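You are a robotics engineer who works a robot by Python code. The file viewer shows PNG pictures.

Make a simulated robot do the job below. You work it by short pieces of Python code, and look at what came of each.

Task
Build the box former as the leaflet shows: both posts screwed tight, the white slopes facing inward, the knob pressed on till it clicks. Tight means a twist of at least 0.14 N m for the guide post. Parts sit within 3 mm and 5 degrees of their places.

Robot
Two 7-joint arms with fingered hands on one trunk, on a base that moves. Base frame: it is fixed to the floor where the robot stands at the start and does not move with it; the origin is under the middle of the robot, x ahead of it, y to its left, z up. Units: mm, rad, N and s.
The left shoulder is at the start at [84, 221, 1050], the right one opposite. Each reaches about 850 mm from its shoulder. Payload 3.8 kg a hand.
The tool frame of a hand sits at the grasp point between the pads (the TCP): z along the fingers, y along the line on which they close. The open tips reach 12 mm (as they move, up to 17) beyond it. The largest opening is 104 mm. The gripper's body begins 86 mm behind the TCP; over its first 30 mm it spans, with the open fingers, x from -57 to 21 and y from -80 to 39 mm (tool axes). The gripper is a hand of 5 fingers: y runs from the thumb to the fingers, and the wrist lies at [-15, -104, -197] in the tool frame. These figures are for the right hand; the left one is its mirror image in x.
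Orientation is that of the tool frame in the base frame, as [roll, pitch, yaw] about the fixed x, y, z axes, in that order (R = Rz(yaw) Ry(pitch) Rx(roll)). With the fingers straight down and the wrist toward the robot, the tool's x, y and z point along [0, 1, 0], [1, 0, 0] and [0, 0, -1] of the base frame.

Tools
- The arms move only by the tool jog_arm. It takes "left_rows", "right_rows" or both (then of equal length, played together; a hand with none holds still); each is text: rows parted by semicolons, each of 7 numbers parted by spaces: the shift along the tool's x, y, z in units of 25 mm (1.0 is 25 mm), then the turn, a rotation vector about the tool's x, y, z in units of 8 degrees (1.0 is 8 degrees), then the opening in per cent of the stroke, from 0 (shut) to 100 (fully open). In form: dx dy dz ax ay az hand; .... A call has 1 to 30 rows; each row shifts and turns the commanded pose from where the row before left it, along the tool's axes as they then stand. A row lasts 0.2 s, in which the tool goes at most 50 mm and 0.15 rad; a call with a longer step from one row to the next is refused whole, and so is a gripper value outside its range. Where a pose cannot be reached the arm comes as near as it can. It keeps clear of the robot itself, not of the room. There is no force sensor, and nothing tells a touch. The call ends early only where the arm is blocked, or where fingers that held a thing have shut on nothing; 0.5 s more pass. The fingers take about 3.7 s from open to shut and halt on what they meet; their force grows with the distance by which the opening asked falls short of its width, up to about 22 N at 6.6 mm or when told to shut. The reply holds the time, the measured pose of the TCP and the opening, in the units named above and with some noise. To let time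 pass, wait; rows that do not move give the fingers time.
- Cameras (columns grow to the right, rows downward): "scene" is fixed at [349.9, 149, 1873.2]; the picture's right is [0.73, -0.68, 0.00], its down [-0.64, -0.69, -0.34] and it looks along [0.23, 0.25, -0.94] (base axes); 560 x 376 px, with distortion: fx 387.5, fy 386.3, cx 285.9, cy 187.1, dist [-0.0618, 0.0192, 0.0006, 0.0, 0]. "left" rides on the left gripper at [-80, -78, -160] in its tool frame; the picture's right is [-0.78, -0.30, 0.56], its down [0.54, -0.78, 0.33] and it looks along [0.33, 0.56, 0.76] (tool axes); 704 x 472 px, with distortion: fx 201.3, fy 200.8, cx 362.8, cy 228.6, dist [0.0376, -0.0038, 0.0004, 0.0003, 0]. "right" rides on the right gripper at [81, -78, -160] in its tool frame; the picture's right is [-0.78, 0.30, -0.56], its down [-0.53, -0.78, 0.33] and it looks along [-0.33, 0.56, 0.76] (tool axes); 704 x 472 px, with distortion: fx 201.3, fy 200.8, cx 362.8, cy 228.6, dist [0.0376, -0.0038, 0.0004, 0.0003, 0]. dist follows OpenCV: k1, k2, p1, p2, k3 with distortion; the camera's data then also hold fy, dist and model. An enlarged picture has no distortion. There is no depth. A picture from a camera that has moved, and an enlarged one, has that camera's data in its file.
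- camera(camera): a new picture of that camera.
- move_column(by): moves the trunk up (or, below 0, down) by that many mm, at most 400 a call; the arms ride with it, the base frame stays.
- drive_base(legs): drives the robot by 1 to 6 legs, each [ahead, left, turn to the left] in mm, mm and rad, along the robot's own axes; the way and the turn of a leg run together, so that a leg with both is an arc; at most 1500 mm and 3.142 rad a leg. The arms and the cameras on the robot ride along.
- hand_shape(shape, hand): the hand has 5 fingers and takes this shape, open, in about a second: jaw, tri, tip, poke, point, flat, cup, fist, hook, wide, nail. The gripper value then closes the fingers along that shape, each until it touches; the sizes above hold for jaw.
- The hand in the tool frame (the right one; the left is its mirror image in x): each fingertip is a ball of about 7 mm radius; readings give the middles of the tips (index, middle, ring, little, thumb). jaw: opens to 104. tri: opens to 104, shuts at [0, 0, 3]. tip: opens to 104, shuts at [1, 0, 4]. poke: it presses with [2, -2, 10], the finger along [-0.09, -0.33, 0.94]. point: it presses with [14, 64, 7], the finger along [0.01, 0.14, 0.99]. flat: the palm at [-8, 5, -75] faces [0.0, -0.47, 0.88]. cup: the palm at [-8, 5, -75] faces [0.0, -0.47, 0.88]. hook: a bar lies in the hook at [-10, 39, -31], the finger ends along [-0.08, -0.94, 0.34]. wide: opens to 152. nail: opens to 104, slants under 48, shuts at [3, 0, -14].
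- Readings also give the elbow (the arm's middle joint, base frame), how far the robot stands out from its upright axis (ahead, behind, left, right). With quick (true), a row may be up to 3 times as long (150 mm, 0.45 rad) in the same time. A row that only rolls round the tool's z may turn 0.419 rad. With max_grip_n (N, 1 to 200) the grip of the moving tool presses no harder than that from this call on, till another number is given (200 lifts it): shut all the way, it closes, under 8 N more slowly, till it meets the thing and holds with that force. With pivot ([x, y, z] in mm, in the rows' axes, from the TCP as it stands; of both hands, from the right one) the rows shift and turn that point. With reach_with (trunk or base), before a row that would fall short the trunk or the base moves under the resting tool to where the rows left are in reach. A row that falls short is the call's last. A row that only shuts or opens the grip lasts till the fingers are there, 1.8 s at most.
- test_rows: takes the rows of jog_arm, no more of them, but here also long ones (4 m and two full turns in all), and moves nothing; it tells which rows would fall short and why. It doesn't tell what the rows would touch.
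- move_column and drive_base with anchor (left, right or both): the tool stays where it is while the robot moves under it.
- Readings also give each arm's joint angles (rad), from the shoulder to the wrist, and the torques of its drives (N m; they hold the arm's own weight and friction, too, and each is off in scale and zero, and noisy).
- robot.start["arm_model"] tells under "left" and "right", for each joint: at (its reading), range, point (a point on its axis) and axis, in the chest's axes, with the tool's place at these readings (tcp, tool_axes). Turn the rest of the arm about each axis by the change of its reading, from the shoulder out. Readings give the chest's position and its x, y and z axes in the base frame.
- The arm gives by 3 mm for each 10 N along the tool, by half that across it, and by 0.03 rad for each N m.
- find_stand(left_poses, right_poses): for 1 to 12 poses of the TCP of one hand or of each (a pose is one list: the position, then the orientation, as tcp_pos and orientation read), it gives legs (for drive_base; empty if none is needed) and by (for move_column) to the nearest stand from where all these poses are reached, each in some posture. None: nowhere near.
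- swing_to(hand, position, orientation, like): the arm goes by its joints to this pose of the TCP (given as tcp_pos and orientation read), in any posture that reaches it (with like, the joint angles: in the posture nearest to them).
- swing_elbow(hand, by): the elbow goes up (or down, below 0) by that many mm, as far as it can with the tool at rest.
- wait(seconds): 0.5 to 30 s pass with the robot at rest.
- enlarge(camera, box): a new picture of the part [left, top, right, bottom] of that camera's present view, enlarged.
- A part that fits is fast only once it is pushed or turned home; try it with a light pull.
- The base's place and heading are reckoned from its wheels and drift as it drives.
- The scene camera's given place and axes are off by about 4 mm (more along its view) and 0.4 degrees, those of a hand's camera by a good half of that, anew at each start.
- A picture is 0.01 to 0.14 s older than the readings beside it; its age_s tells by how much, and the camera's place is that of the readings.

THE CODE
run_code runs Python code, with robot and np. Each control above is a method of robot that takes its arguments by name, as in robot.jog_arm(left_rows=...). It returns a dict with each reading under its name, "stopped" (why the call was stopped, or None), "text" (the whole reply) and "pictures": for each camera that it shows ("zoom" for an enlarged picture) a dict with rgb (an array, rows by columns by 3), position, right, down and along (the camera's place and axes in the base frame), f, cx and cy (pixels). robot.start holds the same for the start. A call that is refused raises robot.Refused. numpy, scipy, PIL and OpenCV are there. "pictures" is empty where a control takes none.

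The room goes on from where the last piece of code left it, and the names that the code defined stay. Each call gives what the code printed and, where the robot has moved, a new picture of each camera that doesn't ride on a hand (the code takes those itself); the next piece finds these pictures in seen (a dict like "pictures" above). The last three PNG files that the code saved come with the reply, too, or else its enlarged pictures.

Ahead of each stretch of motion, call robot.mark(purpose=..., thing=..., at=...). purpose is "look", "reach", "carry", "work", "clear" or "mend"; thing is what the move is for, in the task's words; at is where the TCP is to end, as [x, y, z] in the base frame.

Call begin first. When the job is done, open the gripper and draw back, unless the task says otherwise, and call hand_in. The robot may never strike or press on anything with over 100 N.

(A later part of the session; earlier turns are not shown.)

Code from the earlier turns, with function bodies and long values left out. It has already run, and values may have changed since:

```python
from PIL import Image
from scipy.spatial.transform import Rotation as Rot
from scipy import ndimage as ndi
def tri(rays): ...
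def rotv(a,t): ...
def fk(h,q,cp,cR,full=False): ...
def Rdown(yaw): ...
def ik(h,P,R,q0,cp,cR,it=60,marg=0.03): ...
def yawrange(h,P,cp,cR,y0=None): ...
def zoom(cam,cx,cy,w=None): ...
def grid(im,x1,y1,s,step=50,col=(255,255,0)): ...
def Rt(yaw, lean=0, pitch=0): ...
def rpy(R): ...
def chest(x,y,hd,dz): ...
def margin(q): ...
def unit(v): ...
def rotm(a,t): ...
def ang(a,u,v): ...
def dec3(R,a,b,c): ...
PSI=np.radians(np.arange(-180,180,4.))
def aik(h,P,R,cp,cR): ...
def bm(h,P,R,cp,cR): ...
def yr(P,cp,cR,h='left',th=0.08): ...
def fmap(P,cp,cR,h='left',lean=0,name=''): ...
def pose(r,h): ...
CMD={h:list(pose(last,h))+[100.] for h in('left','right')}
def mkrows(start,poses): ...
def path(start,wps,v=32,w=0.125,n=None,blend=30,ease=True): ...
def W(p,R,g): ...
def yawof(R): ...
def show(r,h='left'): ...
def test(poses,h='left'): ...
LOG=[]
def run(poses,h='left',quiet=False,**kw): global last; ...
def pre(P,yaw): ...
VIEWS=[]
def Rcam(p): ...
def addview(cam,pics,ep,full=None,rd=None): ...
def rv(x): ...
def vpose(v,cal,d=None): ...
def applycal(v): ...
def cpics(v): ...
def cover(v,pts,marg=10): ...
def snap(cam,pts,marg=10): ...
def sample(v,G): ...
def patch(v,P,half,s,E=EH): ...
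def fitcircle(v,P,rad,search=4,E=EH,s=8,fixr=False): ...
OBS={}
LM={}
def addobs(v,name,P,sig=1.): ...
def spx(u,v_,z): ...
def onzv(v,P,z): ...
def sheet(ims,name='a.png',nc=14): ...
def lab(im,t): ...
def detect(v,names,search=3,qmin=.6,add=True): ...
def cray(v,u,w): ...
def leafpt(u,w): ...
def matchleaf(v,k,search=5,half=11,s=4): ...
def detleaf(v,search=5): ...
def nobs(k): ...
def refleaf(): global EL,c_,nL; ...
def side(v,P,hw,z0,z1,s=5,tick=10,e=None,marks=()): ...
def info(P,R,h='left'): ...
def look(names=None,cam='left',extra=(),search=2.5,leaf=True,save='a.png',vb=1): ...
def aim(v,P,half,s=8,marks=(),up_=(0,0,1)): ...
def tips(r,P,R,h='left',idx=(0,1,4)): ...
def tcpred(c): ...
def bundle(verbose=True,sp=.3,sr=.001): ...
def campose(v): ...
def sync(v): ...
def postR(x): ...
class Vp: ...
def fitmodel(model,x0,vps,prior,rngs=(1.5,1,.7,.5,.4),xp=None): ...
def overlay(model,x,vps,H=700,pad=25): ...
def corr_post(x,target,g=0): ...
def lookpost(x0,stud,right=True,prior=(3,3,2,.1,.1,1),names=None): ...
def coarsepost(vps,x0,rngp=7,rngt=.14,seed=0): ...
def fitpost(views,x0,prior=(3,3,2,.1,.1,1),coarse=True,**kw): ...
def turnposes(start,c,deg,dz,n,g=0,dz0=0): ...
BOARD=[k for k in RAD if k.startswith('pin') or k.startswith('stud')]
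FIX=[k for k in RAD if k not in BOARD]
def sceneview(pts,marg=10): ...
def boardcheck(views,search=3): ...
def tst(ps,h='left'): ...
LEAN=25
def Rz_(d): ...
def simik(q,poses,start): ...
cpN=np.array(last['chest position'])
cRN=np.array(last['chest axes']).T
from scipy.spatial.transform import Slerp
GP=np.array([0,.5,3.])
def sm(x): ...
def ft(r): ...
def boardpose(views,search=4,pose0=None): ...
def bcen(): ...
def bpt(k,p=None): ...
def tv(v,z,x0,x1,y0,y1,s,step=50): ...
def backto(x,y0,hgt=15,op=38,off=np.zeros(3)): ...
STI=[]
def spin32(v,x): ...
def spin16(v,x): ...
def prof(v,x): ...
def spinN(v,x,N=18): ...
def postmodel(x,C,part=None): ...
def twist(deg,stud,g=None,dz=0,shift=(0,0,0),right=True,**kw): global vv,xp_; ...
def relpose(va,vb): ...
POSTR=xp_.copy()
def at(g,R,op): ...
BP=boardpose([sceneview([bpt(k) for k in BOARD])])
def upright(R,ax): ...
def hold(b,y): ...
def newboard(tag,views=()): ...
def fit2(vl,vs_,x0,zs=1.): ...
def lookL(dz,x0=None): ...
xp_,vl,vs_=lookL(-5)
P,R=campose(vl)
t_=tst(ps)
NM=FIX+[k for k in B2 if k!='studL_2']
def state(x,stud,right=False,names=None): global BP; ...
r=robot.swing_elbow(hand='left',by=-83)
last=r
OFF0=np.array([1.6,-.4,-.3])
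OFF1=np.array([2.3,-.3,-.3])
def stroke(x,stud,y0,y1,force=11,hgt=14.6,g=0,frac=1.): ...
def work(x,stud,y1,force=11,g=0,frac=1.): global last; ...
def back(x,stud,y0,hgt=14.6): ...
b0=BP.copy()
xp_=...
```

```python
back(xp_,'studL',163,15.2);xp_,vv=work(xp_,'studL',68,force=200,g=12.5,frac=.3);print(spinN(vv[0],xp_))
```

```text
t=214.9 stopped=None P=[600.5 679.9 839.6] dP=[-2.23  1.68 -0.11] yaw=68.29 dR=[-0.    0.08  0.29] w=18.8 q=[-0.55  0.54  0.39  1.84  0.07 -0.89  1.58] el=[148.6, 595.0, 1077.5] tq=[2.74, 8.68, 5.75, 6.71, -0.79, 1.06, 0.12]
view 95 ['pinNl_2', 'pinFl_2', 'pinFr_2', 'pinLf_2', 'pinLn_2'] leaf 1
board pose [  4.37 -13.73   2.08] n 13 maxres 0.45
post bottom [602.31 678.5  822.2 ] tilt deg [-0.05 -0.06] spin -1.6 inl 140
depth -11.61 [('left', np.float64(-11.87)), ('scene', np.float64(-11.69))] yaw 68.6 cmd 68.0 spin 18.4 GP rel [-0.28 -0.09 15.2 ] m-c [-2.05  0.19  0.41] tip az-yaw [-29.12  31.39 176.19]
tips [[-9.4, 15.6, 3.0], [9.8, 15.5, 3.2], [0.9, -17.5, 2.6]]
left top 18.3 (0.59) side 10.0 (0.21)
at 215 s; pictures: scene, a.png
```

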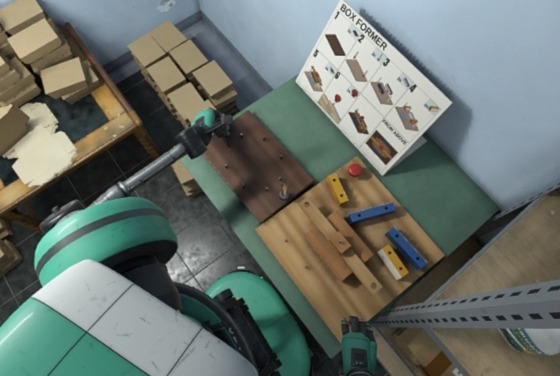

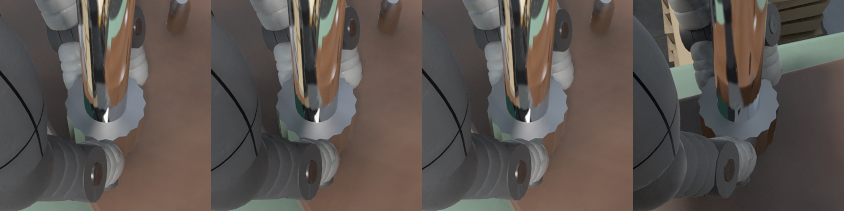

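```python
last=robot.swing_elbow(hand='left',by=-48);y_ref=yawof(campose(vv[0])[1]);s_ref=np.degrees(xp_[5]);lag=0;b0=BP.copy()
for d in(-25,-20,-20):
    twist(d,'studL');y_=yawof(campose(vv[0])[1]);s_=np.degrees(xp_[5]);l=((s_-s_ref)-(y_-y_ref)+4)%20-4;lag+=l;y_ref,s_ref=y_,s_;print('>>> lag',round(l,1),'total',round(lag,1))
    if lag>3 or abs(BP-b0).max()>.8:break
```

```text
t=217.0 stopped=None P=[600.3 681.  840. ] dP=[-2.56  2.21  0.29] yaw=43.57 dR=[0.29 0.23 0.57] w=18.6 q=[-0.59  0.57  0.51  1.73  0.64 -0.64  0.81] el=[145.3, 606.3, 1089.4] tq=[2.93, 9.24, 5.94, 7.17, 0.16, 1.92, 0.11]
view 97 ['pinNl_2', 'pinFl_2', 'pinFr_2', 'pinLf_2', 'pinLn_2'] leaf 3
board pose [  4.39 -13.73   2.08] n 13 maxres 0.47
post bottom [602.25 678.51 822.16] tilt deg [-0.06 -0.02] spin -0.9 inl 131
depth -11.69 [('left', np.float64(-11.94)), ('scene', np.float64(-11.63))] yaw 43.7 cmd 43.0 spin 19.1 GP rel [-0.73  1.65 14.61] m-c [-2.57  1.93 -0.21] tip az-yaw [-19.63  32.5  180.52]
tips [[-7.8, 15.7, 3.6], [8.8, 14.9, 3.3], [-1.9, -16.9, 3.3]]
['left top 18.2 (0.58) side 8.1 (0.14)']
>>> lag 5.7 total 5.7
at 217 s; pictures: scene, a.png
```

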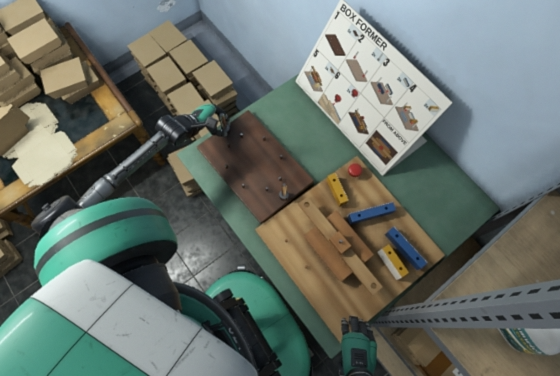

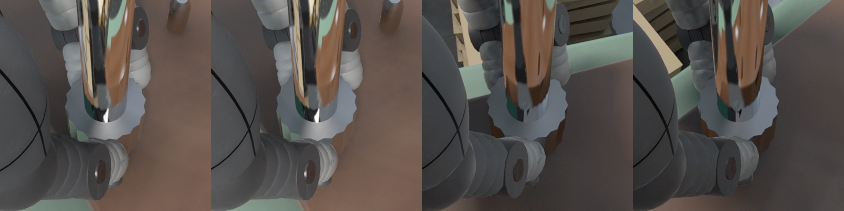

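```python
def tw(d,shift=(0,0,0),dz=0):
    global y_ref,s_ref,lag
    twist(d,'studL',shift=shift,dz=dz);y_=yawof(campose(vv[0])[1]);s_=np.degrees(xp_[5]);l=((s_-s_ref)-(y_-y_ref)+3)%20-3;lag+=l;y_ref,s_ref=y_,s_;print('>>> lag',round(l,1),'total',round(lag,1))
tw(-15,(.4,-.5,0),-.3)
```

```text
t=218.0 stopped=None P=[600.2 681.8 839.5] dP=[-3.25  3.21  0.09] yaw=28.87 dR=[ 0.53 -0.1   0.88] w=18.6 q=[-0.73  0.85  0.44  1.62  1.15 -0.45  0.45] el=[167.5, 661.0, 1144.9] tq=[2.5, 9.19, 5.54, 6.07, 0.57, 1.2, 0.06]
view 99 ['pinNr_2', 'pinNl_2', 'pinFl_2', 'pinFr_2', 'pinLf_2', 'pinLn_2'] leaf 5
board pose [  4.49 -13.82   2.03] n 14 maxres 0.49
post bottom [602.33 678.48 822.07] tilt deg [-0.08 -0.01] spin 8.2 inl 141
depth -11.77 [('left', np.float64(-12.11)), ('scene', np.float64(-11.64))] yaw 28.9 cmd 28.0 spin 8.2 GP rel [-0.47  2.07 14.87] m-c [-2.65  2.8   0.24] tip az-yaw [-18.59  33.44 179.37]
tips [[-7.8, 15.7, 3.6], [8.8, 14.9, 3.3], [-1.9, -16.9, 3.3]]
['left top 7.8 (0.30) side 1.2 (0.13)']
>>> lag 3.9 total 9.5
at 218 s; pictures: scene, a.png
```

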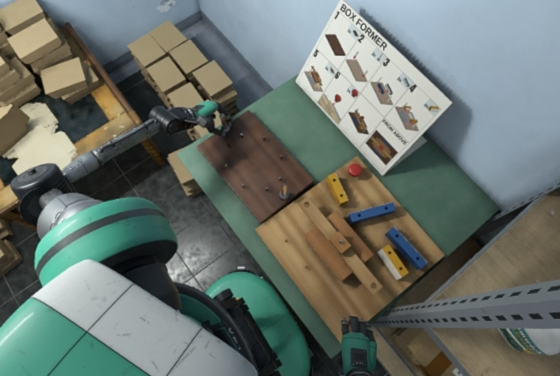

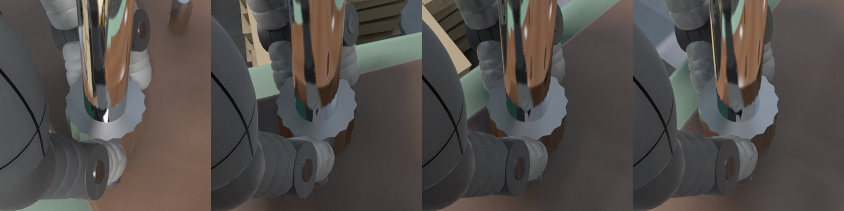

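```python
tw(-13,(.2,-.4,0),-.3)
```

```text
t=219.0 stopped=None P=[602.2 683.6 838.2] dP=[-1.68  5.2  -0.91] yaw=16.23 dR=[ 0.26 -0.44  1.23] w=18.7 q=[-0.67  0.91  0.41  1.49  1.63 -0.52 -0.14] el=[184.5, 668.0, 1148.4] tq=[3.21, 8.83, 5.15, 6.51, 0.96, 0.01, 0.06]
view 101 ['pinRf_2', 'pinNr_2', 'pinNl_2', 'pinFl_2', 'pinFr_2', 'pinLf_2', 'pinLn_2'] leaf 9
board pose [  4.96 -14.39   1.79] n 15 maxres 0.57
post bottom [603.49 677.96 821.78] tilt deg [-0.08  0.05] spin 5.7 inl 131
depth -12.04 [('left', np.float64(-12.31)), ('scene', np.float64(-11.77))] yaw 16.3 cmd 15.0 spin 5.7 GP rel [-0.57  3.83 14.91] m-c [-1.82  4.44  0.3 ] tip az-yaw [-12.56  41.53 173.3 ]
tips [[-8.1, 17.5, 3.9], [9.2, 13.9, 2.6], [-1.9, -16.9, 3.3]]
['left top 6.2 (0.40) side 1.1 (0.18)']
>>> lag 10.0 total 19.6
at 219 s; pictures: scene, a.png
```

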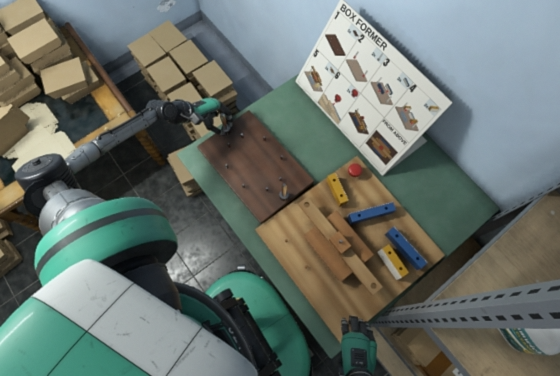

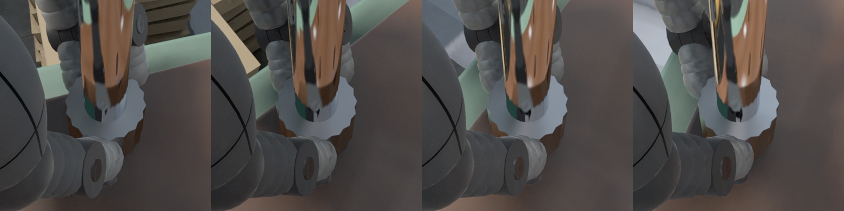

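```python
vA=vv[0];P0,R0_,_=CMD['left']
robot.mark(purpose='clear',thing='guide post',at=[float(a) for a in P0+[0,0,110]])
for o in [o for o in OBS if o[0]>=99 and o[1].endswith('_2')]: del OBS[o]
B3=newboard('_3',[vA,VIEWS[102]]);NM=FIX+B3
r=run([W(P0,R0_,42)]);xp_,vv=state(xp_,'studL');relpose(vA,vv[0]);print(spinN(vv[0],xp_))
```

```text
t=220.7 stopped=None P=[602.3 678.9 838.9] dP=[-1.58  0.5  -0.21] yaw=15.47 dR=[-0.1   0.    0.47] w=43.9 q=[-0.66  0.9   0.41  1.48  1.64 -0.54 -0.15] el=[182.8, 671.3, 1147.9] tq=[1.96, 9.44, 6.31, 3.65, 0.26, 0.7, 0.04]
view 103 ['pinRf_3', 'pinNr_3', 'pinNl_3', 'pinFl_3', 'pinFr_3', 'pinLf_3', 'pinLn_3'] leaf 9
board pose [  5.21 -14.69   1.7 ] n 15 maxres 0.63
post bottom [603.86 677.54 822.16] tilt deg [-0.04  0.01] spin 6.0 inl 156
depth -11.61 [('left', np.float64(-11.94)), ('scene', np.float64(-11.67))] yaw 15.6 cmd 15.0 spin 6.0 GP rel [-1.07 -0.12 14.45] m-c [-1.92  0.11  0.21] tip az-yaw [-16.35  16.19 179.48]
tips [[-8.7, 29.0, 3.8], [8.8, 28.0, 4.1], [-0.2, -29.9, 2.3]]
shift [-0.55 -3.95 -0.3 ] rot mrad [ -7.29   4.45 -12.54] sd [0.03 0.02 0.01] n 16
left top 6.2 (0.50) side 5.0 (0.21)
at 221 s; pictures: scene, a.png
```

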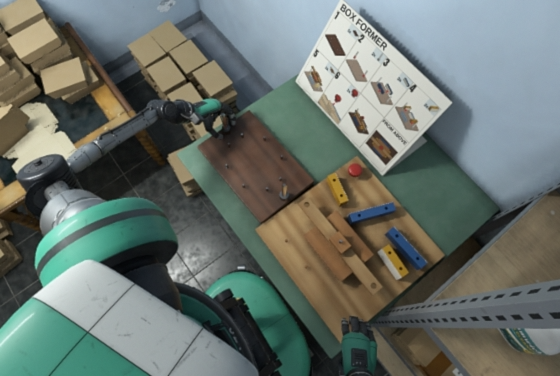

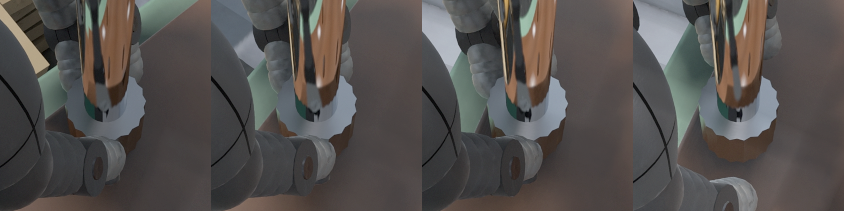

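```python
print((np.array(LOG[-1][2]['left_joint angles'])-LOG[-2][2]['left_joint angles'])*1e3)
def xprime(): y=np.radians(yawof(CMD['left'][1]));return np.array([-np.sin(y),np.cos(y),0])
P0,R0_,_=CMD['left'];P1=P0+[.8,0,0]-.7*xprime();y_ref=yawof(campose(vv[0])[1]);s_ref=np.degrees(xp_[5]);lag=0
robot.mark(purpose='work',thing='guide post',at=[float(a) for a in P1])
r=run([W(P1,R0_,28),W(P1,R0_,0),W(P1,R0_,0)],max_grip_n=200);ft(r)
tw(-15,-1.2*xprime())
```

```text
[  9.  -6.  -3.  -3.  11. -15. -16.]
t=222.9 stopped=None P=[602.3 677.9 838.9] dP=[-2.56  0.17 -0.21] yaw=15.38 dR=[-0.08 -0.05  0.38] w=17.0 q=[-0.66  0.9   0.41  1.48  1.64 -0.54 -0.15] el=[188.2, 668.8, 1148.6] tq=[1.06, 9.11, 6.77, 2.88, 0.13, 0.7, 0.04]
tips [[-7.8, 15.2, 3.9], [8.6, 17.3, 3.6], [0.6, -15.1, 2.3]]
t=223.9 stopped=None P=[604.7 680.3 837.6] dP=[-0.78  3.56 -1.51] yaw=0.77 dR=[ 0.14 -0.39  0.77] w=16.7 q=[-0.48  0.9   0.38  1.31  1.8  -0.79 -0.56] el=[212.5, 660.7, 1131.2] tq=[2.32, 10.33, 5.59, 4.93, 0.75, -0.23, 0.13]
view 105 ['y1a', 'y1b', 'b1a', 'pinRf_3', 'pinRn_3', 'pinNr_3', 'pinNl_3', 'pinFl_3', 'pinFr_3', 'pinLf_3', 'pinLn_3'] leaf 9
board pose [  5.2  -14.69   1.7 ] n 16 maxres 0.6
post bottom [603.92 677.6  822.04] tilt deg [-0.09  0.02] spin 6.2 inl 128
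depth -11.72 [('left', np.float64(-12.02)), ('scene', np.float64(-11.35))] yaw 0.8 cmd 0.0 spin 6.2 GP rel [ 0.92 -0.49 13.34] m-c [-1.18  1.63 -1.02] tip az-yaw [-32.03  28.25 193.12]
tips [[-8.4, 13.2, 3.9], [9.5, 14.5, 3.2], [-3.8, -16.8, 2.7]]
['left top 6.3 (0.33) side 7.3 (0.15)']
>>> lag 15.0 total 15.0
at 224 s; pictures: scene, a.png
```

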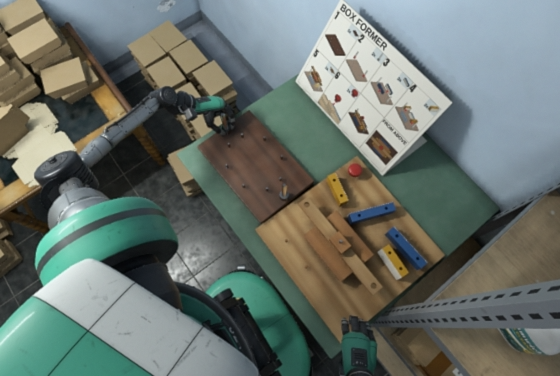

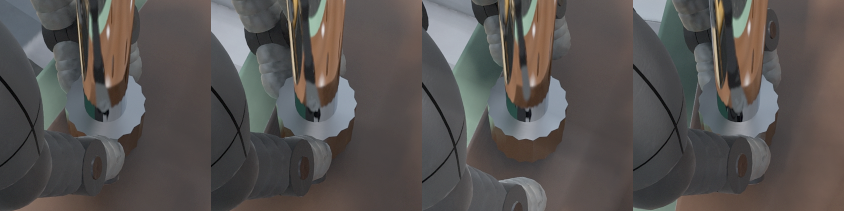

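```python
tw(-12,-.5*xprime()+[-.6,0,.4])
```

```text
t=225.0 stopped=None P=[605.1 678.7 838.5] dP=[-0.06  2.38 -1.01] yaw=-10.83 dR=[ 0.07 -0.63  1.18] w=16.4 q=[-0.34  0.94  0.29  1.16  1.88 -0.97 -0.79] el=[242.0, 663.2, 1132.8] tq=[4.33, 11.99, 5.14, 4.81, 1.18, -1.2, 0.02]
view 107 ['y1a', 'y1b', 'b1a', 'b1b', 'b2a', 'pinRf_3', 'pinRn_3', 'pinNr_3', 'pinNl_3', 'pinFl_3', 'pinFr_3', 'pinLf_3', 'pinLn_3'] leaf 9
board pose [  5.2 -14.7   1.7] n 16 maxres 0.61
post bottom [603.97 677.62 822.02] tilt deg [-0.08  0.04] spin 5.7 inl 129
depth -11.73 [('left', np.float64(-12.0))] yaw -10.8 cmd -12.0 spin 5.7 GP rel [ 1.3  -1.34 13.59] m-c [-0.18  1.3  -1.19] tip az-yaw [-32.61  28.3  199.  ]
tips [[-8.4, 13.2, 3.9], [10.2, 14.2, 2.9], [-5.0, -16.7, 2.5]]
['left top 5.2 (0.41) side 3.5 (0.19)']
>>> lag 11.1 total 26.2
at 225 s; pictures: scene, a.png
```

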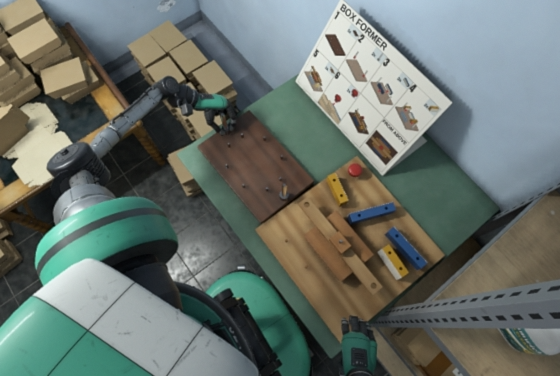

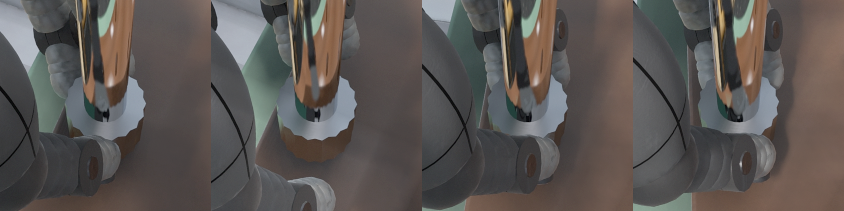

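```python
vA=vv[0];P0,R0_,_=CMD['left']
robot.mark(purpose='clear',thing='guide post',at=[float(a) for a in P0+[0,0,110]])
r=run([W(P0,R0_,42)]);xp_,vv=state(xp_,'studL');POSTL=xp_.copy()
EXP=[]
for a,b in[(64,67),(101,103),(vA['id'],vv[0]['id'])]:
    x=relpose(VIEWS[a],VIEWS[b]);qa=np.array(VIEWS[a]['rd']['left_joint angles']);qb=np.array(VIEWS[b]['rd']['left_joint angles']);p,R,pts,axs=fk('left',qa,cpN,cRN,True)
    J=np.r_[np.cross(axs,p-pts).T/1e3,axs.T];dt=np.array(VIEWS[a]['rd']['left_joint torques'])-VIEWS[b]['rd']['left_joint torques'];EXP.append((x,J,(qb-qa)*1e3,dt,R))
    print('dq',(qb-qa)*1e3,'J dq',J@((qb-qa)*1e3),'pinv',np.linalg.pinv(J)@x,'dtau',dt,'unit Tz',J[5])
```

```text
t=226.8 stopped=None P=[603.5 676.4 840.5] dP=[-1.66  0.08  0.99] yaw=-11.45 dR=[-0.09 -0.23  0.55] w=43.2 q=[-0.33  0.94  0.29  1.15  1.88 -0.99 -0.79] el=[242.3, 662.2, 1132.4] tq=[3.67, 12.59, 5.83, 3.74, 0.68, 0.21, 0.06]
view 109 ['y1a', 'y1b', 'b1a', 'pinRf_3', 'pinRn_3', 'pinNr_3', 'pinNl_3', 'pinFl_3', 'pinFr_3', 'pinLf_3', 'pinLn_3'] leaf 9
board pose [  5.19 -14.69   1.7 ] n 16 maxres 0.61
post bottom [603.84 677.69 822.07] tilt deg [-0.06  0.01] spin 6.0 inl 157
depth -11.7 [('left', np.float64(-12.03)), ('scene', np.float64(-11.72))] yaw -11.4 cmd -12.0 spin 6.0 GP rel [ 0.05 -2.8  15.24] m-c [-1.53 -0.08  0.5 ] tip az-yaw [-21.87   9.51 184.58]
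tips [[-8.9, 28.5, 4.6], [8.9, 29.1, 4.0], [0.0, -29.5, 2.1]]
shift [-0.4  -1.32 -0.37] rot mrad [-0.4   1.2  -7.01] sd [0.05 0.03 0.02] n 17
dq [ 6. -2. -4. -3.  0. -5. -6.] J dq [ 0.21 -1.02  0.23 -1.01 -1.43 -8.65] pinv [ 5.01 -2.56 -4.76 -2.77 -1.08 -4.27 -3.13] dtau [ 0.03 -1.94 -1.27  0.26  0.03 -0.16 -0.16] unit Tz [ 0.    0.06  0.71 -0.7   0.18  0.69  0.72]
shift [-0.55 -3.95 -0.3 ] rot mrad [ -7.29   4.45 -12.55] sd [0.03 0.02 0.01] n 16
dq [  9.  -6.  -3.  -3.  11. -15. -16.] J dq [ -0.91  -3.62  -1.13 -10.46   3.94  -9.84] pinv [  4.73  -0.4   -3.56   0.6    9.77 -12.06 -11.71] dtau [ 1.25 -0.61 -1.16  2.86  0.7  -0.69  0.02] unit Tz [ 0.   -0.64  0.47 -0.81  0.38  0.49  0.72]
shift [-1.28 -1.44  1.62] rot mrad [ -4.65   6.51 -10.46] sd [0.04 0.03 0.02] n 20
dq [  7.   4.  -5.  -5.   4. -16.  -2.] J dq [ -0.67  -1.59   1.37  -7.27   6.1  -11.19] pinv [  0.1    4.94  -1.7    1.04   2.83 -12.61   1.12] dtau [ 0.66 -0.6  -0.69  1.07  0.5  -1.41 -0.04] unit Tz [ 0.   -0.35  0.56 -0.82  0.33  0.69  0.72]
at 227 s; pictures: scene, a.png
```

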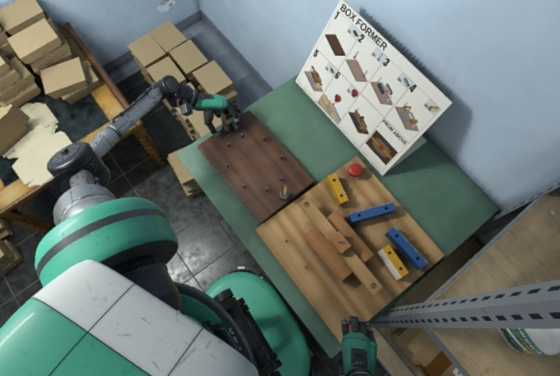

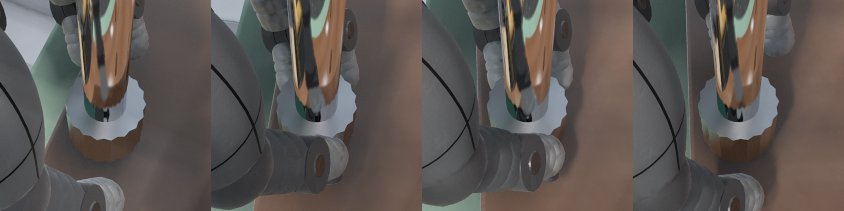

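```python
def poseR(x): return Rz_(np.degrees(x[5]))@rv([x[3],x[4],0.])
def polyedges(V,Fc,cl_,step,ns=None,skip=()):
    V=np.array(V,float);cen=V.mean(0);vis={}
    for f in Fc:
        n=np.cross(V[f[1]]-V[f[0]],V[f[2]]-V[f[1]]);n*=np.sign(n@(V[f[0]]-cen));d=cl_-V[f[0]];s=n@d>0
        for a,b in zip(f,f[1:]+f[:1]):k=(min(a,b),max(a,b));vis[k]=vis.get(k,False) or s
    pts=[];tg=[];vs=[]
    for (a,b),s in vis.items():
        n=ns(a,b);t=(np.arange(n)+.5)/n*.9+.05;pts.append(V[a]+t[:,None]*(V[b]-V[a]));tg.append(np.tile(unit(V[b]-V[a]),(n,1)));vs.append(np.full(n,s and (a,b) not in skip))
    return pts,tg,vs
BOXF=[[0,1,2,3],[4,5,6,7],[0,1,5,4],[1,2,6,5],[2,3,7,6],[3,0,4,7]]
def circ(c,r_,n=20):
    a=np.arange(n)*2*np.pi/n;return [np.array(c)+np.c_[r_*np.cos(a),r_*np.sin(a),0*a]],[np.c_[-np.sin(a),np.cos(a),0*a]],[a>-1]
WD={'b':np.array([64,11,12,17,36.]),'y':np.array([43,11,12,17,36.])};HS={'b':40,'y':25}
def wallmodel(kind):
    # origin: top face, midway between holes; +x toward the white face
    def m(x,C):
        hl,wb,wt,wB,H=x[6:11] if len(x)>6 else WD[kind];R=poseR(x);c=R.T@(C-x[:3])
        V=[(-wb,-hl,0),(-wb,hl,0),(wt,hl,0),(wt,-hl,0),(-wb,-hl,-H),(-wb,hl,-H),(wB,hl,-H),(wB,-hl,-H)]
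        p,t,v=polyedges(V,BOXF,c,4,lambda a,b:24 if (a,b) in[(0,1),(2,3),(4,5),(6,7)] else 9)
        for s in(1,-1):a,b,c2=circ((0,s*HS[kind],0),4.35);p+=a;t+=b;v+=c2
        return np.vstack(p)@R.T+x[:3],np.vstack(t)@R.T,np.concatenate(v)
    return m
WX={};ims=[]
for k,az in[('b1',62),('b2',-4),('y1',-22),('y2',168)]:
    a,b=LM[k+'a'],LM[k+'b'];d=a-b;y=np.degrees(np.arctan2(d[1],d[0]))+90;y=az+(y-az+90)%180-90;x0=np.r_[(a+b)/2,0,0,np.radians(y)];WX[k]=x0
    vps=[Vp(VIEWS[i],x0[:3]-[0,0,15],85,6) for i in(0,1,2,4,58,73)]
    x,n,sd=fitmodel(wallmodel(k[0]),np.r_[x0,WD[k[0]]],vps,[.05]*3+[1e-4]*3+[3]*5,rngs=(2,1.5,1,.7,.5));print(k,x0[:3],round(y,2),np.linalg.norm(d).round(2),x[6:],n);WX[k+'d']=x[6:]
    if k in('y1','y2'):ims.append(overlay(wallmodel(k[0]),x,vps[1:3],330))
Image.fromarray(np.hstack([i[:325] for i in ims])).save('a.png')
for l in(0,-5,-10,-15):info(WX['b1'][:3]-[0,0,11],Rt(-117.6,l))
info(WX['y2'][:3]-[0,0,11],Rt(-101.5));info(WX['y1'][:3]-[0,0,11],Rt(-111));info(WX['b2'][:3]-[0,0,11],Rt(-4,14))
```

```text
b1 [736.07 199.63 844.38] 62.49 79.91 [64.96 11.88 11.79 17.37 35.71] 681
b2 [731.92  67.94 844.33] -3.65 79.99 [64.83 12.06 12.01 12.12 35.33] 634
y1 [714.72 315.55 844.38] -21.0 49.97 [44.89 12.05 12.9  11.67 35.19] 652
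y2 [680.65  65.76 844.28] 168.7 49.95 [45.   12.14 11.45 17.44 35.48] 589
[736.07 199.63 833.38] -118 out of reach
[736.07 199.63 833.38] -118 out of reach
[736.07 199.63 833.38] -118 [-56. 120.] 0.57 40.0 [ 0.82  0.01 -0.16  0.6   0.8  -1.43 -1.96] [ 459.  379. 1116.]
[736.07 199.63 833.38] -118 [-52. 120.] 0.74 68.0 [ 0.72  0.03 -0.16  0.78  0.82 -1.42 -1.97] [ 439.  389. 1092.]
[680.65  65.76 833.28] -102 [-20. 120.] 0.45 84.0 [ 0.8  -0.18 -0.35  0.62  0.77 -1.24 -1.41] [ 439.  322. 1114.]
[714.72 315.55 833.38] -111 [-56. 128.] 0.73 80.0 [ 0.71  0.15 -0.01  0.77  0.74 -1.66 -1.87] [ 444.  428. 1094.]
[731.92  67.94 833.33] -4 [-16. 136.] 0.59 76.0 [ 0.5  -0.13 -0.51  1.08 -0.12 -0.91  0.78] [ 376.  342. 1054.]
at 227 s; pictures: a.png
```

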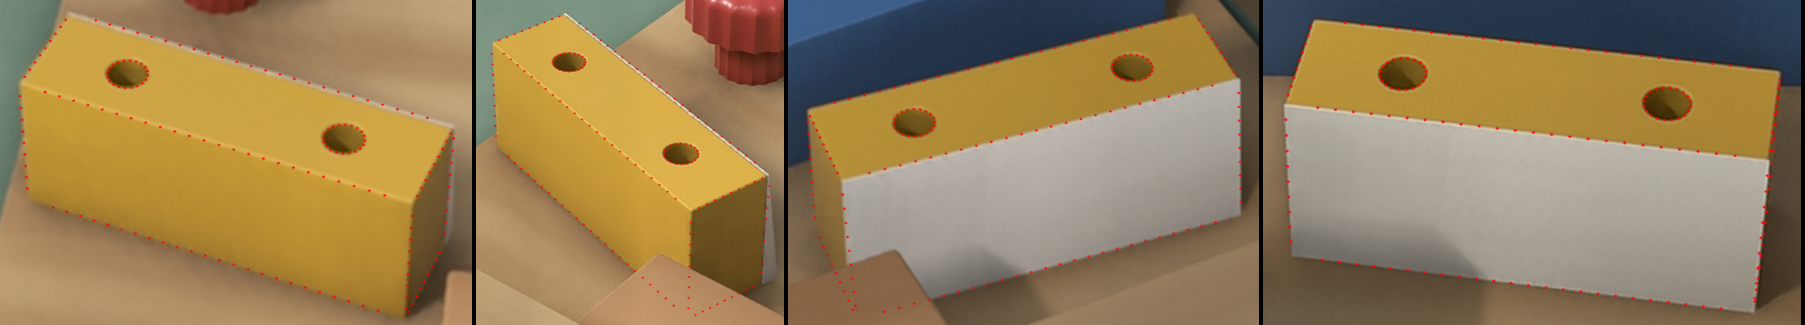

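```python
WD={'b':np.array([65,12,12,17.5,35.7]),'y':np.array([45,12,12,17.5,35.7])}
def wallmodel(kind):
    def m(x,C):
        hl,wb,wt,wB,H=WD[kind];R=poseR(x);c=R.T@(C-x[:3])
        V=[(-wb,-hl,0),(-wb,hl,0),(wt,hl,0),(wt,-hl,0),(-wb,-hl,-H),(-wb,hl,-H),(wB,hl,-H),(wB,-hl,-H)]
        p,t,v=polyedges(V,BOXF,c,4,lambda a,b:24 if (a,b) in[(0,1),(2,3),(4,5),(6,7)] else 9,skip=[(2,3)]+([(2,6),(3,7)] if c[0]<20 else []))
        for s in(1,-1):a,b,c2=circ((0,s*HS[kind],0),4.35);p+=a;t+=b;v+=c2
        return np.vstack(p)@R.T+x[:3],np.vstack(t)@R.T,np.concatenate(v)
    return m
sync(vv[0]);P0,R0_,_=CMD['left']
ps=path(CMD['left'],[W(P0+[0,2,95],R0_,45),W(P0+[10,-25,125],Rt(-9,21),60)],blend=15);robot.mark(purpose='clear',thing='guide post',at=[float(a) for a in ps[-1][0]]);r=run(ps)
x=WX['b2'];yw=np.degrees(x[5]);Rg=Rt(yw,14);tg=x[:3]+poseR(x)@[2.3,-3,-9]
robot.mark(purpose='reach',thing='blue wall',at=[float(a) for a in tg])
last=robot.hand_shape(shape='jaw',hand='left');CMD['left'][2]=100.
ps=path(CMD['left'],[W([690,300,955],Rg,60),W(tg+[0,0,70],Rg,36),W(tg+[0,0,27],Rg,33)],v=42,blend=45);t_=tst(ps);print(t_,len(ps));assert t_.startswith('every')
r=run(ps);print(r['left_fingertips'])
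def pts_wall(x,k): return [x[:3]+poseR(x)@[a,b,c] for a in(-12,17) for b in np.linspace(-WD[k][0],WD[k][0],5) for c in(0,-36)]
vl=look(FIX,save=None);P,R=campose(vl);print('m-c',P-CMD['left'][0],np.degrees(Rot.from_matrix(R@CMD['left'][1].T).as_rotvec()))
cover(vl,[tg],40);Image.fromarray(aim(vl,tg+[0,0,15],60,4,tips(r,P,R,idx=range(5)))).save('a.png')
BP=boardpose([sceneview([bpt(k) for k in BOARD])])
```

```text
t=228.7 stopped=None P=[612.5 651.4 963.5] dP=[-1.13  0.16 -1.52] yaw=-9.06 dR=[ 0.08  0.34 -0.06] w=61.9 q=[-0.74  1.04  0.7   1.63  1.74 -0.96 -0.34] el=[202.0, 691.3, 1188.2] tq=[3.37, 9.01, 7.22, 2.61, 0.51, 0.52, 0.1]
left hand would fall short: row 12, 13, 14, 15, 16, 17, 18 (row 12: joint 1, 2 at its end (1 is at the shoulder); short by 36.0 mm and 0.0 rad; another posture of the arm reaches the last pose; with reach_with the robot looks for a place from which the rows are in reach) 18
Traceback (most recent call last):
  File "code78", line 15, in <module>
    ps=path(CMD['left'],[W([690,300,955],Rg,60),W(tg+[0,0,70],Rg,36),W(tg+[0,0,27],Rg,33)],v=42,blend=45);t_=tst(ps);print(t_,len(ps));assert t_.startswith('every')
                                                                                                                                              ~~~~~~~~~~~~~^^^^^^^^^
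AssertionError
at 230 s; pictures: scene
```

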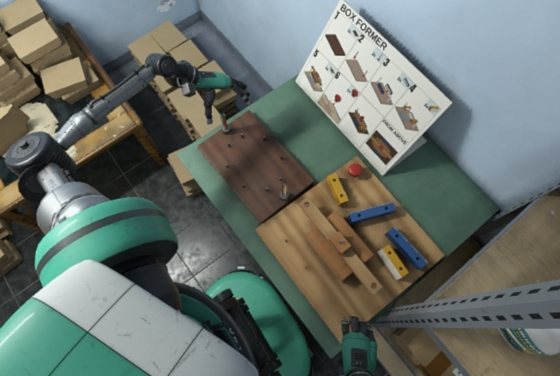

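```python
def simp(ps,q0=None):
    o=simik(last['left_joint angles'] if q0 is None else q0,ps,CMD['left']);Q=np.array([a[0] for a in o]);return f"ok={all(a[1] for a in o)} min|q6|={abs(Q[:,5]).min():.2f} q1min={Q[:,0].min():.2f} q2max={Q[:,1].max():.2f} step={abs(np.diff(Q,axis=0)).max():.2f} end={Q[-1]}"
for via in([690,300,955],[720,520,930],[740,480,910]):
    ps=path(CMD['left'],[W(via,Rg,60),W(tg+[0,0,70],Rg,36),W(tg+[0,0,27],Rg,33)],v=42,blend=45);print(via,tst(ps)[:90],simp(ps))
a=aik('left',*CMD['left'][:2],cpN,cRN);ps=path(CMD['left'],[W([690,300,955],Rg,60),W(tg+[0,0,70],Rg,36),W(tg+[0,0,27],Rg,33)],v=42,blend=45)
for ps_ in(48,28):j=np.argmin(abs(np.degrees(PSI)-ps_));print(a['el'][j],simp(ps,a['q'][j]))
```

```text
[690, 300, 955] left hand would fall short: row 12, 13, 14, 15, 16, 17, 18 (row 12: joint 1, 2 at its end  ok=False min|q6|=0.39 q1min=-1.15 q2max=2.57 step=0.54 end=[-1.15  2.57  0.68  1.91  0.65 -0.52  2.16]
[720, 520, 930] every row is in reach ok=True min|q6|=0.51 q1min=-0.73 q2max=1.44 step=0.46 end=[ 0.66  0.06 -0.86  1.16  0.11 -1.    1.04]
[740, 480, 910] every row is in reach ok=True min|q6|=0.55 q1min=-0.73 q2max=1.38 step=0.39 end=[ 0.66  0.06 -0.85  1.16  0.11 -1.    1.03]
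[ 218.56  635.72 1098.88] ok=True min|q6|=1.00 q1min=-0.34 q2max=0.72 step=0.16 end=[ 0.54 -0.08 -0.6   1.16 -0.05 -1.    0.85]
[ 251.18  587.7  1057.42] ok=True min|q6|=0.98 q1min=-0.11 q2max=0.52 step=0.16 end=[ 0.46 -0.22 -0.37  1.16 -0.2  -0.98  0.67]
at 233 s; pictures: scene
```

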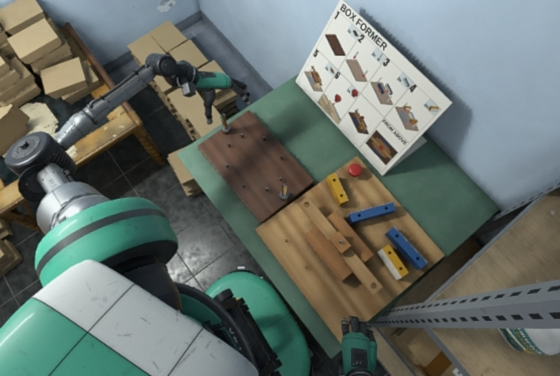

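```python
ps=path(CMD['left'],[W([720,510,935],Rg,60),W(tg+[0,0,70],Rg,36),W(tg+[0,0,27],Rg,33)],v=42,blend=45);t_=tst(ps);print(t_,len(ps),simp(ps));assert t_.startswith('every')
r=run(ps);print(r['left_fingertips'])
def pts_wall(x,k): return [x[:3]+poseR(x)@[a,b,c] for a in(-12,17) for b in np.linspace(-WD[k][0],WD[k][0],5) for c in(0,-36)]
def mc(v):
    P,R=campose(v);print('m-c',P-CMD['left'][0],np.degrees(Rot.from_matrix(R@CMD['left'][1].T).as_rotvec()));return P,R
vl=look(FIX,save=None);P,R=mc(vl)
cover(vl,[tg],40);Image.fromarray(aim(vl,tg+[0,0,15],60,4,tips(r,P,R,idx=range(5)))).save('a.png')
vs_=sceneview([bpt(k) for k in BOARD]+[POSTL[:3]+[0,0,100],POSTR[:3]+[0,0,100]]);BP=boardpose([vs_]);VS_B=vs_
```

```text
every row is in reach 18 ok=True min|q6|=0.49 q1min=-0.73 q2max=1.47 step=0.44 end=[ 0.67  0.06 -0.87  1.16  0.12 -1.    1.05]
t=239.2 stopped=None P=[732.7  66.3 859.7] dP=[-1.32  1.5  -2.63] yaw=-3.86 dR=[ 0.27  0.35 -0.21] w=36.3 q=[ 0.66  0.05 -0.84  1.14  0.11 -0.99  1.01] el=[415.7, 379.2, 1076.5] tq=[13.17, -3.59, 2.9, 6.26, -0.38, 0.56, 0.02]
[[-5.8, 23.4, 3.6], [11.2, 25.3, 3.9], [26.7, 25.2, 0.6], [42.3, 25.9, -11.8], [-1.3, -23.6, 2.9]]
view 111 ['y2a', 'y2b', 'b1b'] leaf 10
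median 0.29 bad [] left [ 0.52  0.58 -0.07  0.47  1.61 -5.25] tip [-0.2   0.66 -1.12] d [-0.73  0.03 -0.43 -1.32  0.5  -0.41]
m-c [-1.22  0.45 -2.29] [ 0.37  0.26 -0.2 ]
board pose [  5.23 -14.64   1.69] n 8 maxres 0.24
at 239 s; pictures: scene, a.png
```

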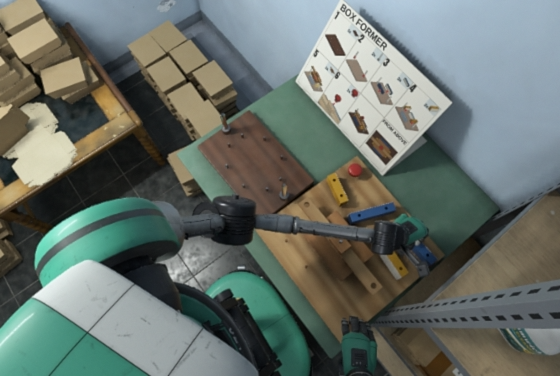

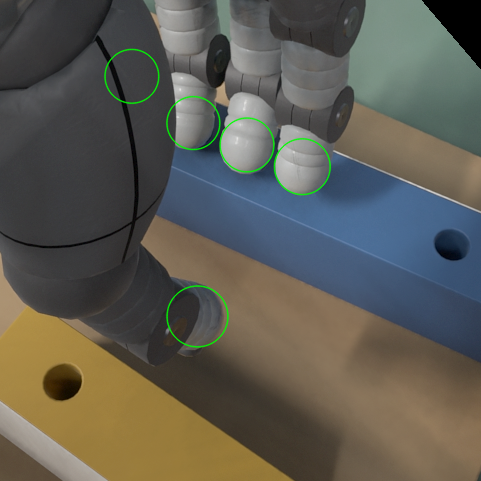

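```python
sync(vl);tg=x[:3]+poseR(x)@[1.8,-3,-8]
for k in('b2a','b2b'):FIX.remove(k)
r=run(path(CMD['left'],[W(tg,Rg,33)],n=4)+[W(tg,Rg,0),W(tg,Rg,0)],max_grip_n=8);print(r['left_fingertips']);rA=r
def lookwall(kind,x0,cams=('left','scene'),names=None,coarse=False,prior=(3,3,3,.1,.1,.1),save=True,H=330):
    pts=pts_wall(x0,kind);vs=[sceneview(pts) if c=='scene' else look(FIX+B3 if names is None else names,cam=c,extra=pts,save=None,vb=0) for c in cams]
    return fitwall(kind,x0,vs,coarse,prior,save,H),vs
def coarsefit(model,vps,x0,rng,seed=0):
    from scipy.optimize import differential_evolution as de
    G=[];B=[]
    for vp in vps:
        m=np.hypot(np.linalg.norm(vp.gx,axis=2),np.linalg.norm(vp.gy,axis=2))+.08
        G.append([ndi.gaussian_filter((a*b).sum(2)/m**2*vp.ok,2.5) for a,b in((vp.gx,vp.gx),(vp.gx,vp.gy),(vp.gy,vp.gy))])
        X,T,vis=model(x0,vp.v['C']);B.append(((X[vis]-x0[:3])@poseR(x0),T[vis]@poseR(x0)))
    def cost(z):
        x=x0+z;R=poseR(x);s=0
        for vp,g,(X,T) in zip(vps,G,B):
            X=X@R.T+x[:3];u=vp.uv(X);t=vp.uv(X+.1*T@R.T)-u;t/=np.linalg.norm(t,axis=1)[:,None];i=np.clip(u.round().astype(int),0,g[0].shape[0]-1);a,b,c=[k[i[:,1],i[:,0]] for k in g]
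            s+=((a-c)*(t[:,1]**2-t[:,0]**2)-4*b*t[:,0]*t[:,1]).sum()
        return -s
    return x0+de(cost,[(-a,a) for a in rng],seed=seed,popsize=25,maxiter=90,polish=False,tol=.002,x0=np.zeros(6)).x
def fitwall(kind,x0,vs,coarse=False,prior=(3,3,3,.1,.1,.1),save=True,H=330):
    vps=[Vp(v,x0[:3]-[0,0,15],WD[kind][0]+25,6) for v in vs];m=wallmodel(kind);x1=coarsefit(m,vps,x0,[4,4,3,.06,.14,.1]) if coarse else x0
    x,n,sd=fitmodel(m,x1,vps,prior,rngs=(1.5,1,.7,.5,.4),xp=x0);print('wall',x[:3],np.degrees(x[3:]),'inl',n,'sd',sd[:3],np.degrees(sd[3:]))
    if vs[0]['cam']=='left':
        P,R=campose(vs[0]);print(' in tool',R.T@(x[:3]-P),np.degrees(Rot.from_matrix(R.T@poseR(x)).as_rotvec()))
    if save:Image.fromarray(overlay(m,x,vps,H)).save('a.png')
    return x
xa,vA=lookwall('b',WX['b2'],('left','right','scene'),coarse=True);PA,_=mc(vA[0])
r=run([W(tg-[0,0,z],Rg,0) for z in(3,6)]);print(r['left_fingertips']);rB=r
xb,vB=lookwall('b',xa,('left','right','scene'));PB,_=mc(vB[0])
def jac(r):
    p,R,pts,axs=fk('left',r['left_joint angles'],cpN,cRN,True);return np.r_[np.cross(axs,p-pts).T/1e3,axs.T]
def force(rA,rB):
    dt=np.array(rB['left_joint torques'])-rA['left_joint torques'];J=jac(rB);w=1/np.array([1,1,1,1,.4,.6,.1]);Fz=-(J[2]*w)@(dt*w)/((J[2]*w)@(J[2]*w));print('dtau',dt,'Jz',J[2],'Fz on hand',round(Fz,1),'F',-np.linalg.lstsq((J[:3]*w).T,dt*w,rcond=None)[0])
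force(rA,rB);print(PB-PA)
```

```text
t=242.5 stopped=None P=[737.5  65.4 856.6] dP=[ 3.98  0.57 20.27] yaw=-3.88 dR=[ 0.19 -1.66 -0.23] w=0.2 q=[ 0.66  0.04 -0.84  1.1   0.07 -0.94  1.03] el=[414.2, 374.7, 1073.1] tq=[-3.06, -0.78, -2.7, -4.28, 1.82, -1.73, 0.08]
[[-5.6, 3.5, 3.7], [10.1, 1.4, 1.9], [27.0, 8.3, -2.9], [42.8, 5.1, -12.6], [-0.4, -6.6, 4.3]]
view 113 ['y2a', 'y2b', 'b1b'] leaf 10
view 114 ['y1a', 'y1b', 'y2a', 'b1a', 'b1b', 'pa', 'ppin', 'pinRn_3'] leaf 12
wall [732.12  68.1  843.38] [-2.32  5.88 -3.79] inl 37 sd [0.11 0.09 0.13] [0.16 0.21 0.15]
 in tool [ 6.48 -5.28 11.06] [-118.75 -116.86    3.76]
m-c [ 3.24 -0.74 19.49] [ 0.28 -1.81 -0.1 ]
t=243.5 stopped=None P=[737.1  64.4 855.4] dP=[ 3.58 -0.43 25.07] yaw=-3.70 dR=[-0.01 -2.15 -0.05] w=0.2 q=[ 0.66  0.03 -0.84  1.09  0.06 -0.93  1.03] el=[416.4, 370.8, 1075.3] tq=[-6.98, 0.03, -4.2, -6.16, 2.45, -2.21, 0.09]
[[-5.9, 1.7, 3.5], [10.0, 1.0, 1.0], [25.9, 8.0, -3.9], [42.8, 5.1, -12.6], [0.7, -7.3, 4.0]]
view 116 ['y2a', 'y2b'] leaf 9
view 117 ['y1a', 'y1b', 'y2a', 'b1a', 'b1b', 'pa', 'ppin', 'pinRn_3'] leaf 12
wall [730.99  68.27 844.51] [-2.09  4.85 -3.81] inl 45 sd [0.09 0.09 0.13] [0.2  0.19 0.14]
 in tool [ 6.44 -7.45  9.17] [-118.85 -117.09    4.76]
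m-c [ 4.23 -1.11 24.89] [ 0.19 -2.17 -0.13]
dtau [-3.92  0.81 -1.5  -1.88  0.63 -0.48  0.01] Jz [ 0.56 -0.21  0.17  0.4  -0.04  0.11  0.02] Fz on hand 5.9 F [-0.37  2.16  7.31]
[ 1.   -0.37 -0.6 ]
at 244 s; pictures: scene
```

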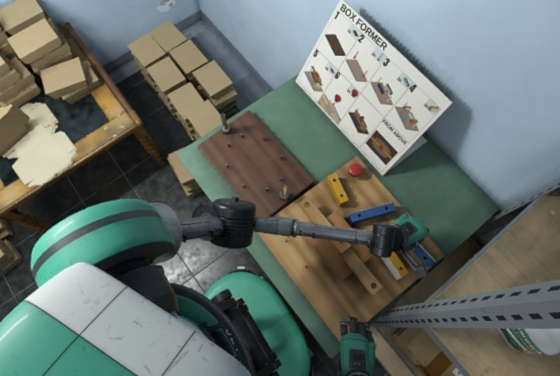

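```python
P,R=campose(vB[0])
for v in vB:cover(v,[P,P-[0,0,25]],50)
Image.fromarray(np.hstack([aim(v,P-[0,0,10],70,4,tips(last,P,R,idx=range(5))+[(LM['b2a'],4.3),(LM['b2b'],4.3),(LM['y2a'],4.3),(LM['y2b'],4.3)]) for v in vB])).save('a.png')
print(rA['text'][:300]);print(LOG[-2][1]);print(mkrows([campose(vl)[0],campose(vl)[1],33],path([campose(vl)[0],campose(vl)[1],33.],[W(tg,Rg,33)],n=4)+[W(tg,Rg,0),W(tg,Rg,0)]))
```

```text
time: 242.5
left_tcp_pos: [737.5, 65.4, 856.6]
left_orientation: [3.112, 0.239, 1.496]
left_width: 0.2
left_shape: jaw
left_fingertips: [[-5.6, 3.5, 3.7], [10.1, 1.4, 1.9], [27.0, 8.3, -2.9], [42.8, 5.1, -12.6], [-0.4, -6.6, 4.3]]
left_joint angles: [0.656, 0.035, -0.84, 1.101, 0.068, -0.944, 1.03]

[array([733.52,  64.83, 836.33]), array([[ 0.06,  1.  , -0.02],
       [ 0.97, -0.06, -0.24],
       [-0.24,  0.  , -0.97]]), 0.0]
['0.03421 0.00575 0.15358 -0.00672 -0.00744 -0.00246 33.00', '0.06874 0.01124 0.30709 -0.01344 -0.01488 -0.00493 33.00', '0.06937 0.01071 0.30697 -0.01344 -0.01488 -0.00493 33.00', '0.03500 0.00509 0.15342 -0.00672 -0.00744 -0.00246 33.00', '0.00000 0.00000 0.00000 -0.00000 -0.00000 -0.00000 0.00', '0.00000 0.00000 0.00000 0.00000 0.00000 0.00000 0.00']
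at 244 s; pictures: a.png
```

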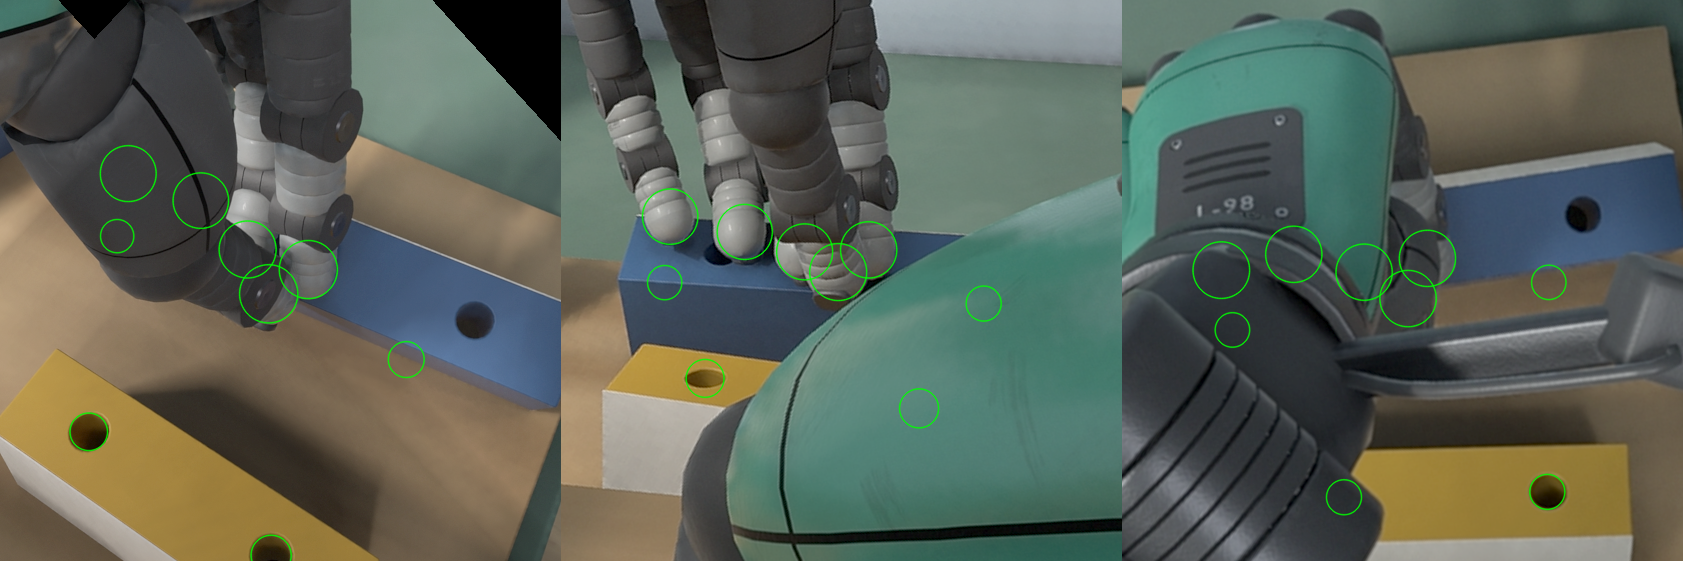

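```python
robot.mark(purpose='mend',thing='blue wall',at=[750,62,866])
r=run(path(CMD['left'],[W(tg+[0,0,31],Rg,0)],n=4)+[W(tg+[8,0,31],Rg,20),W(tg+[14,-3,31],Rg,38)]);print(r['left_fingertips'])
GW=[(a,b,844) for a in(690,740,790) for b in(-10,40,90,140)]
vl=look(FIX,extra=GW,save=None,vb=0);P,R=mc(vl);vs_=sceneview(GW)
def fullv(v): return dict(v,pics=[v['full']])
ims=[tv(v,844.3,650,810,-20,170,2) for v in(fullv(VIEWS[110]),fullv(VIEWS[111]),vl,vs_)]
Image.fromarray(np.hstack(ims)).save('a.png')
print(np.array([p[0] for p in ps])[-9:])
```

```text
t=245.4 stopped=None P=[747.6  62.5 867.3] dP=[ 0.08  0.67 -0.03] yaw=-3.78 dR=[-0.15  0.04 -0.13] w=36.1 q=[ 0.69  0.02 -0.81  1.08  0.12 -0.98  0.99] el=[421.1, 368.9, 1082.4] tq=[13.8, -3.25, 2.85, 6.96, -0.51, 0.8, 0.06]
[[-7.1, 26.9, 3.7], [11.2, 26.6, 4.2], [27.1, 26.0, 0.2], [43.4, 26.4, -12.2], [1.3, -27.4, 3.1]]
view 119 ['y2a', 'y2b', 'b1b'] leaf 5
m-c [ 0.14 -0.54  0.67] [-0.14  0.07  0.  ]
[[726.18 313.7  921.92]
 [727.49 272.02 919.14]
 [728.81 230.34 916.36]
 [730.12 188.65 913.59]
 [731.43 146.97 910.81]
 [732.79 103.93 907.85]
 [733.89  68.98 895.23]
 [734.02  64.8  876.26]
 [734.02  64.8  862.33]]
at 245 s; pictures: scene, a.png
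```

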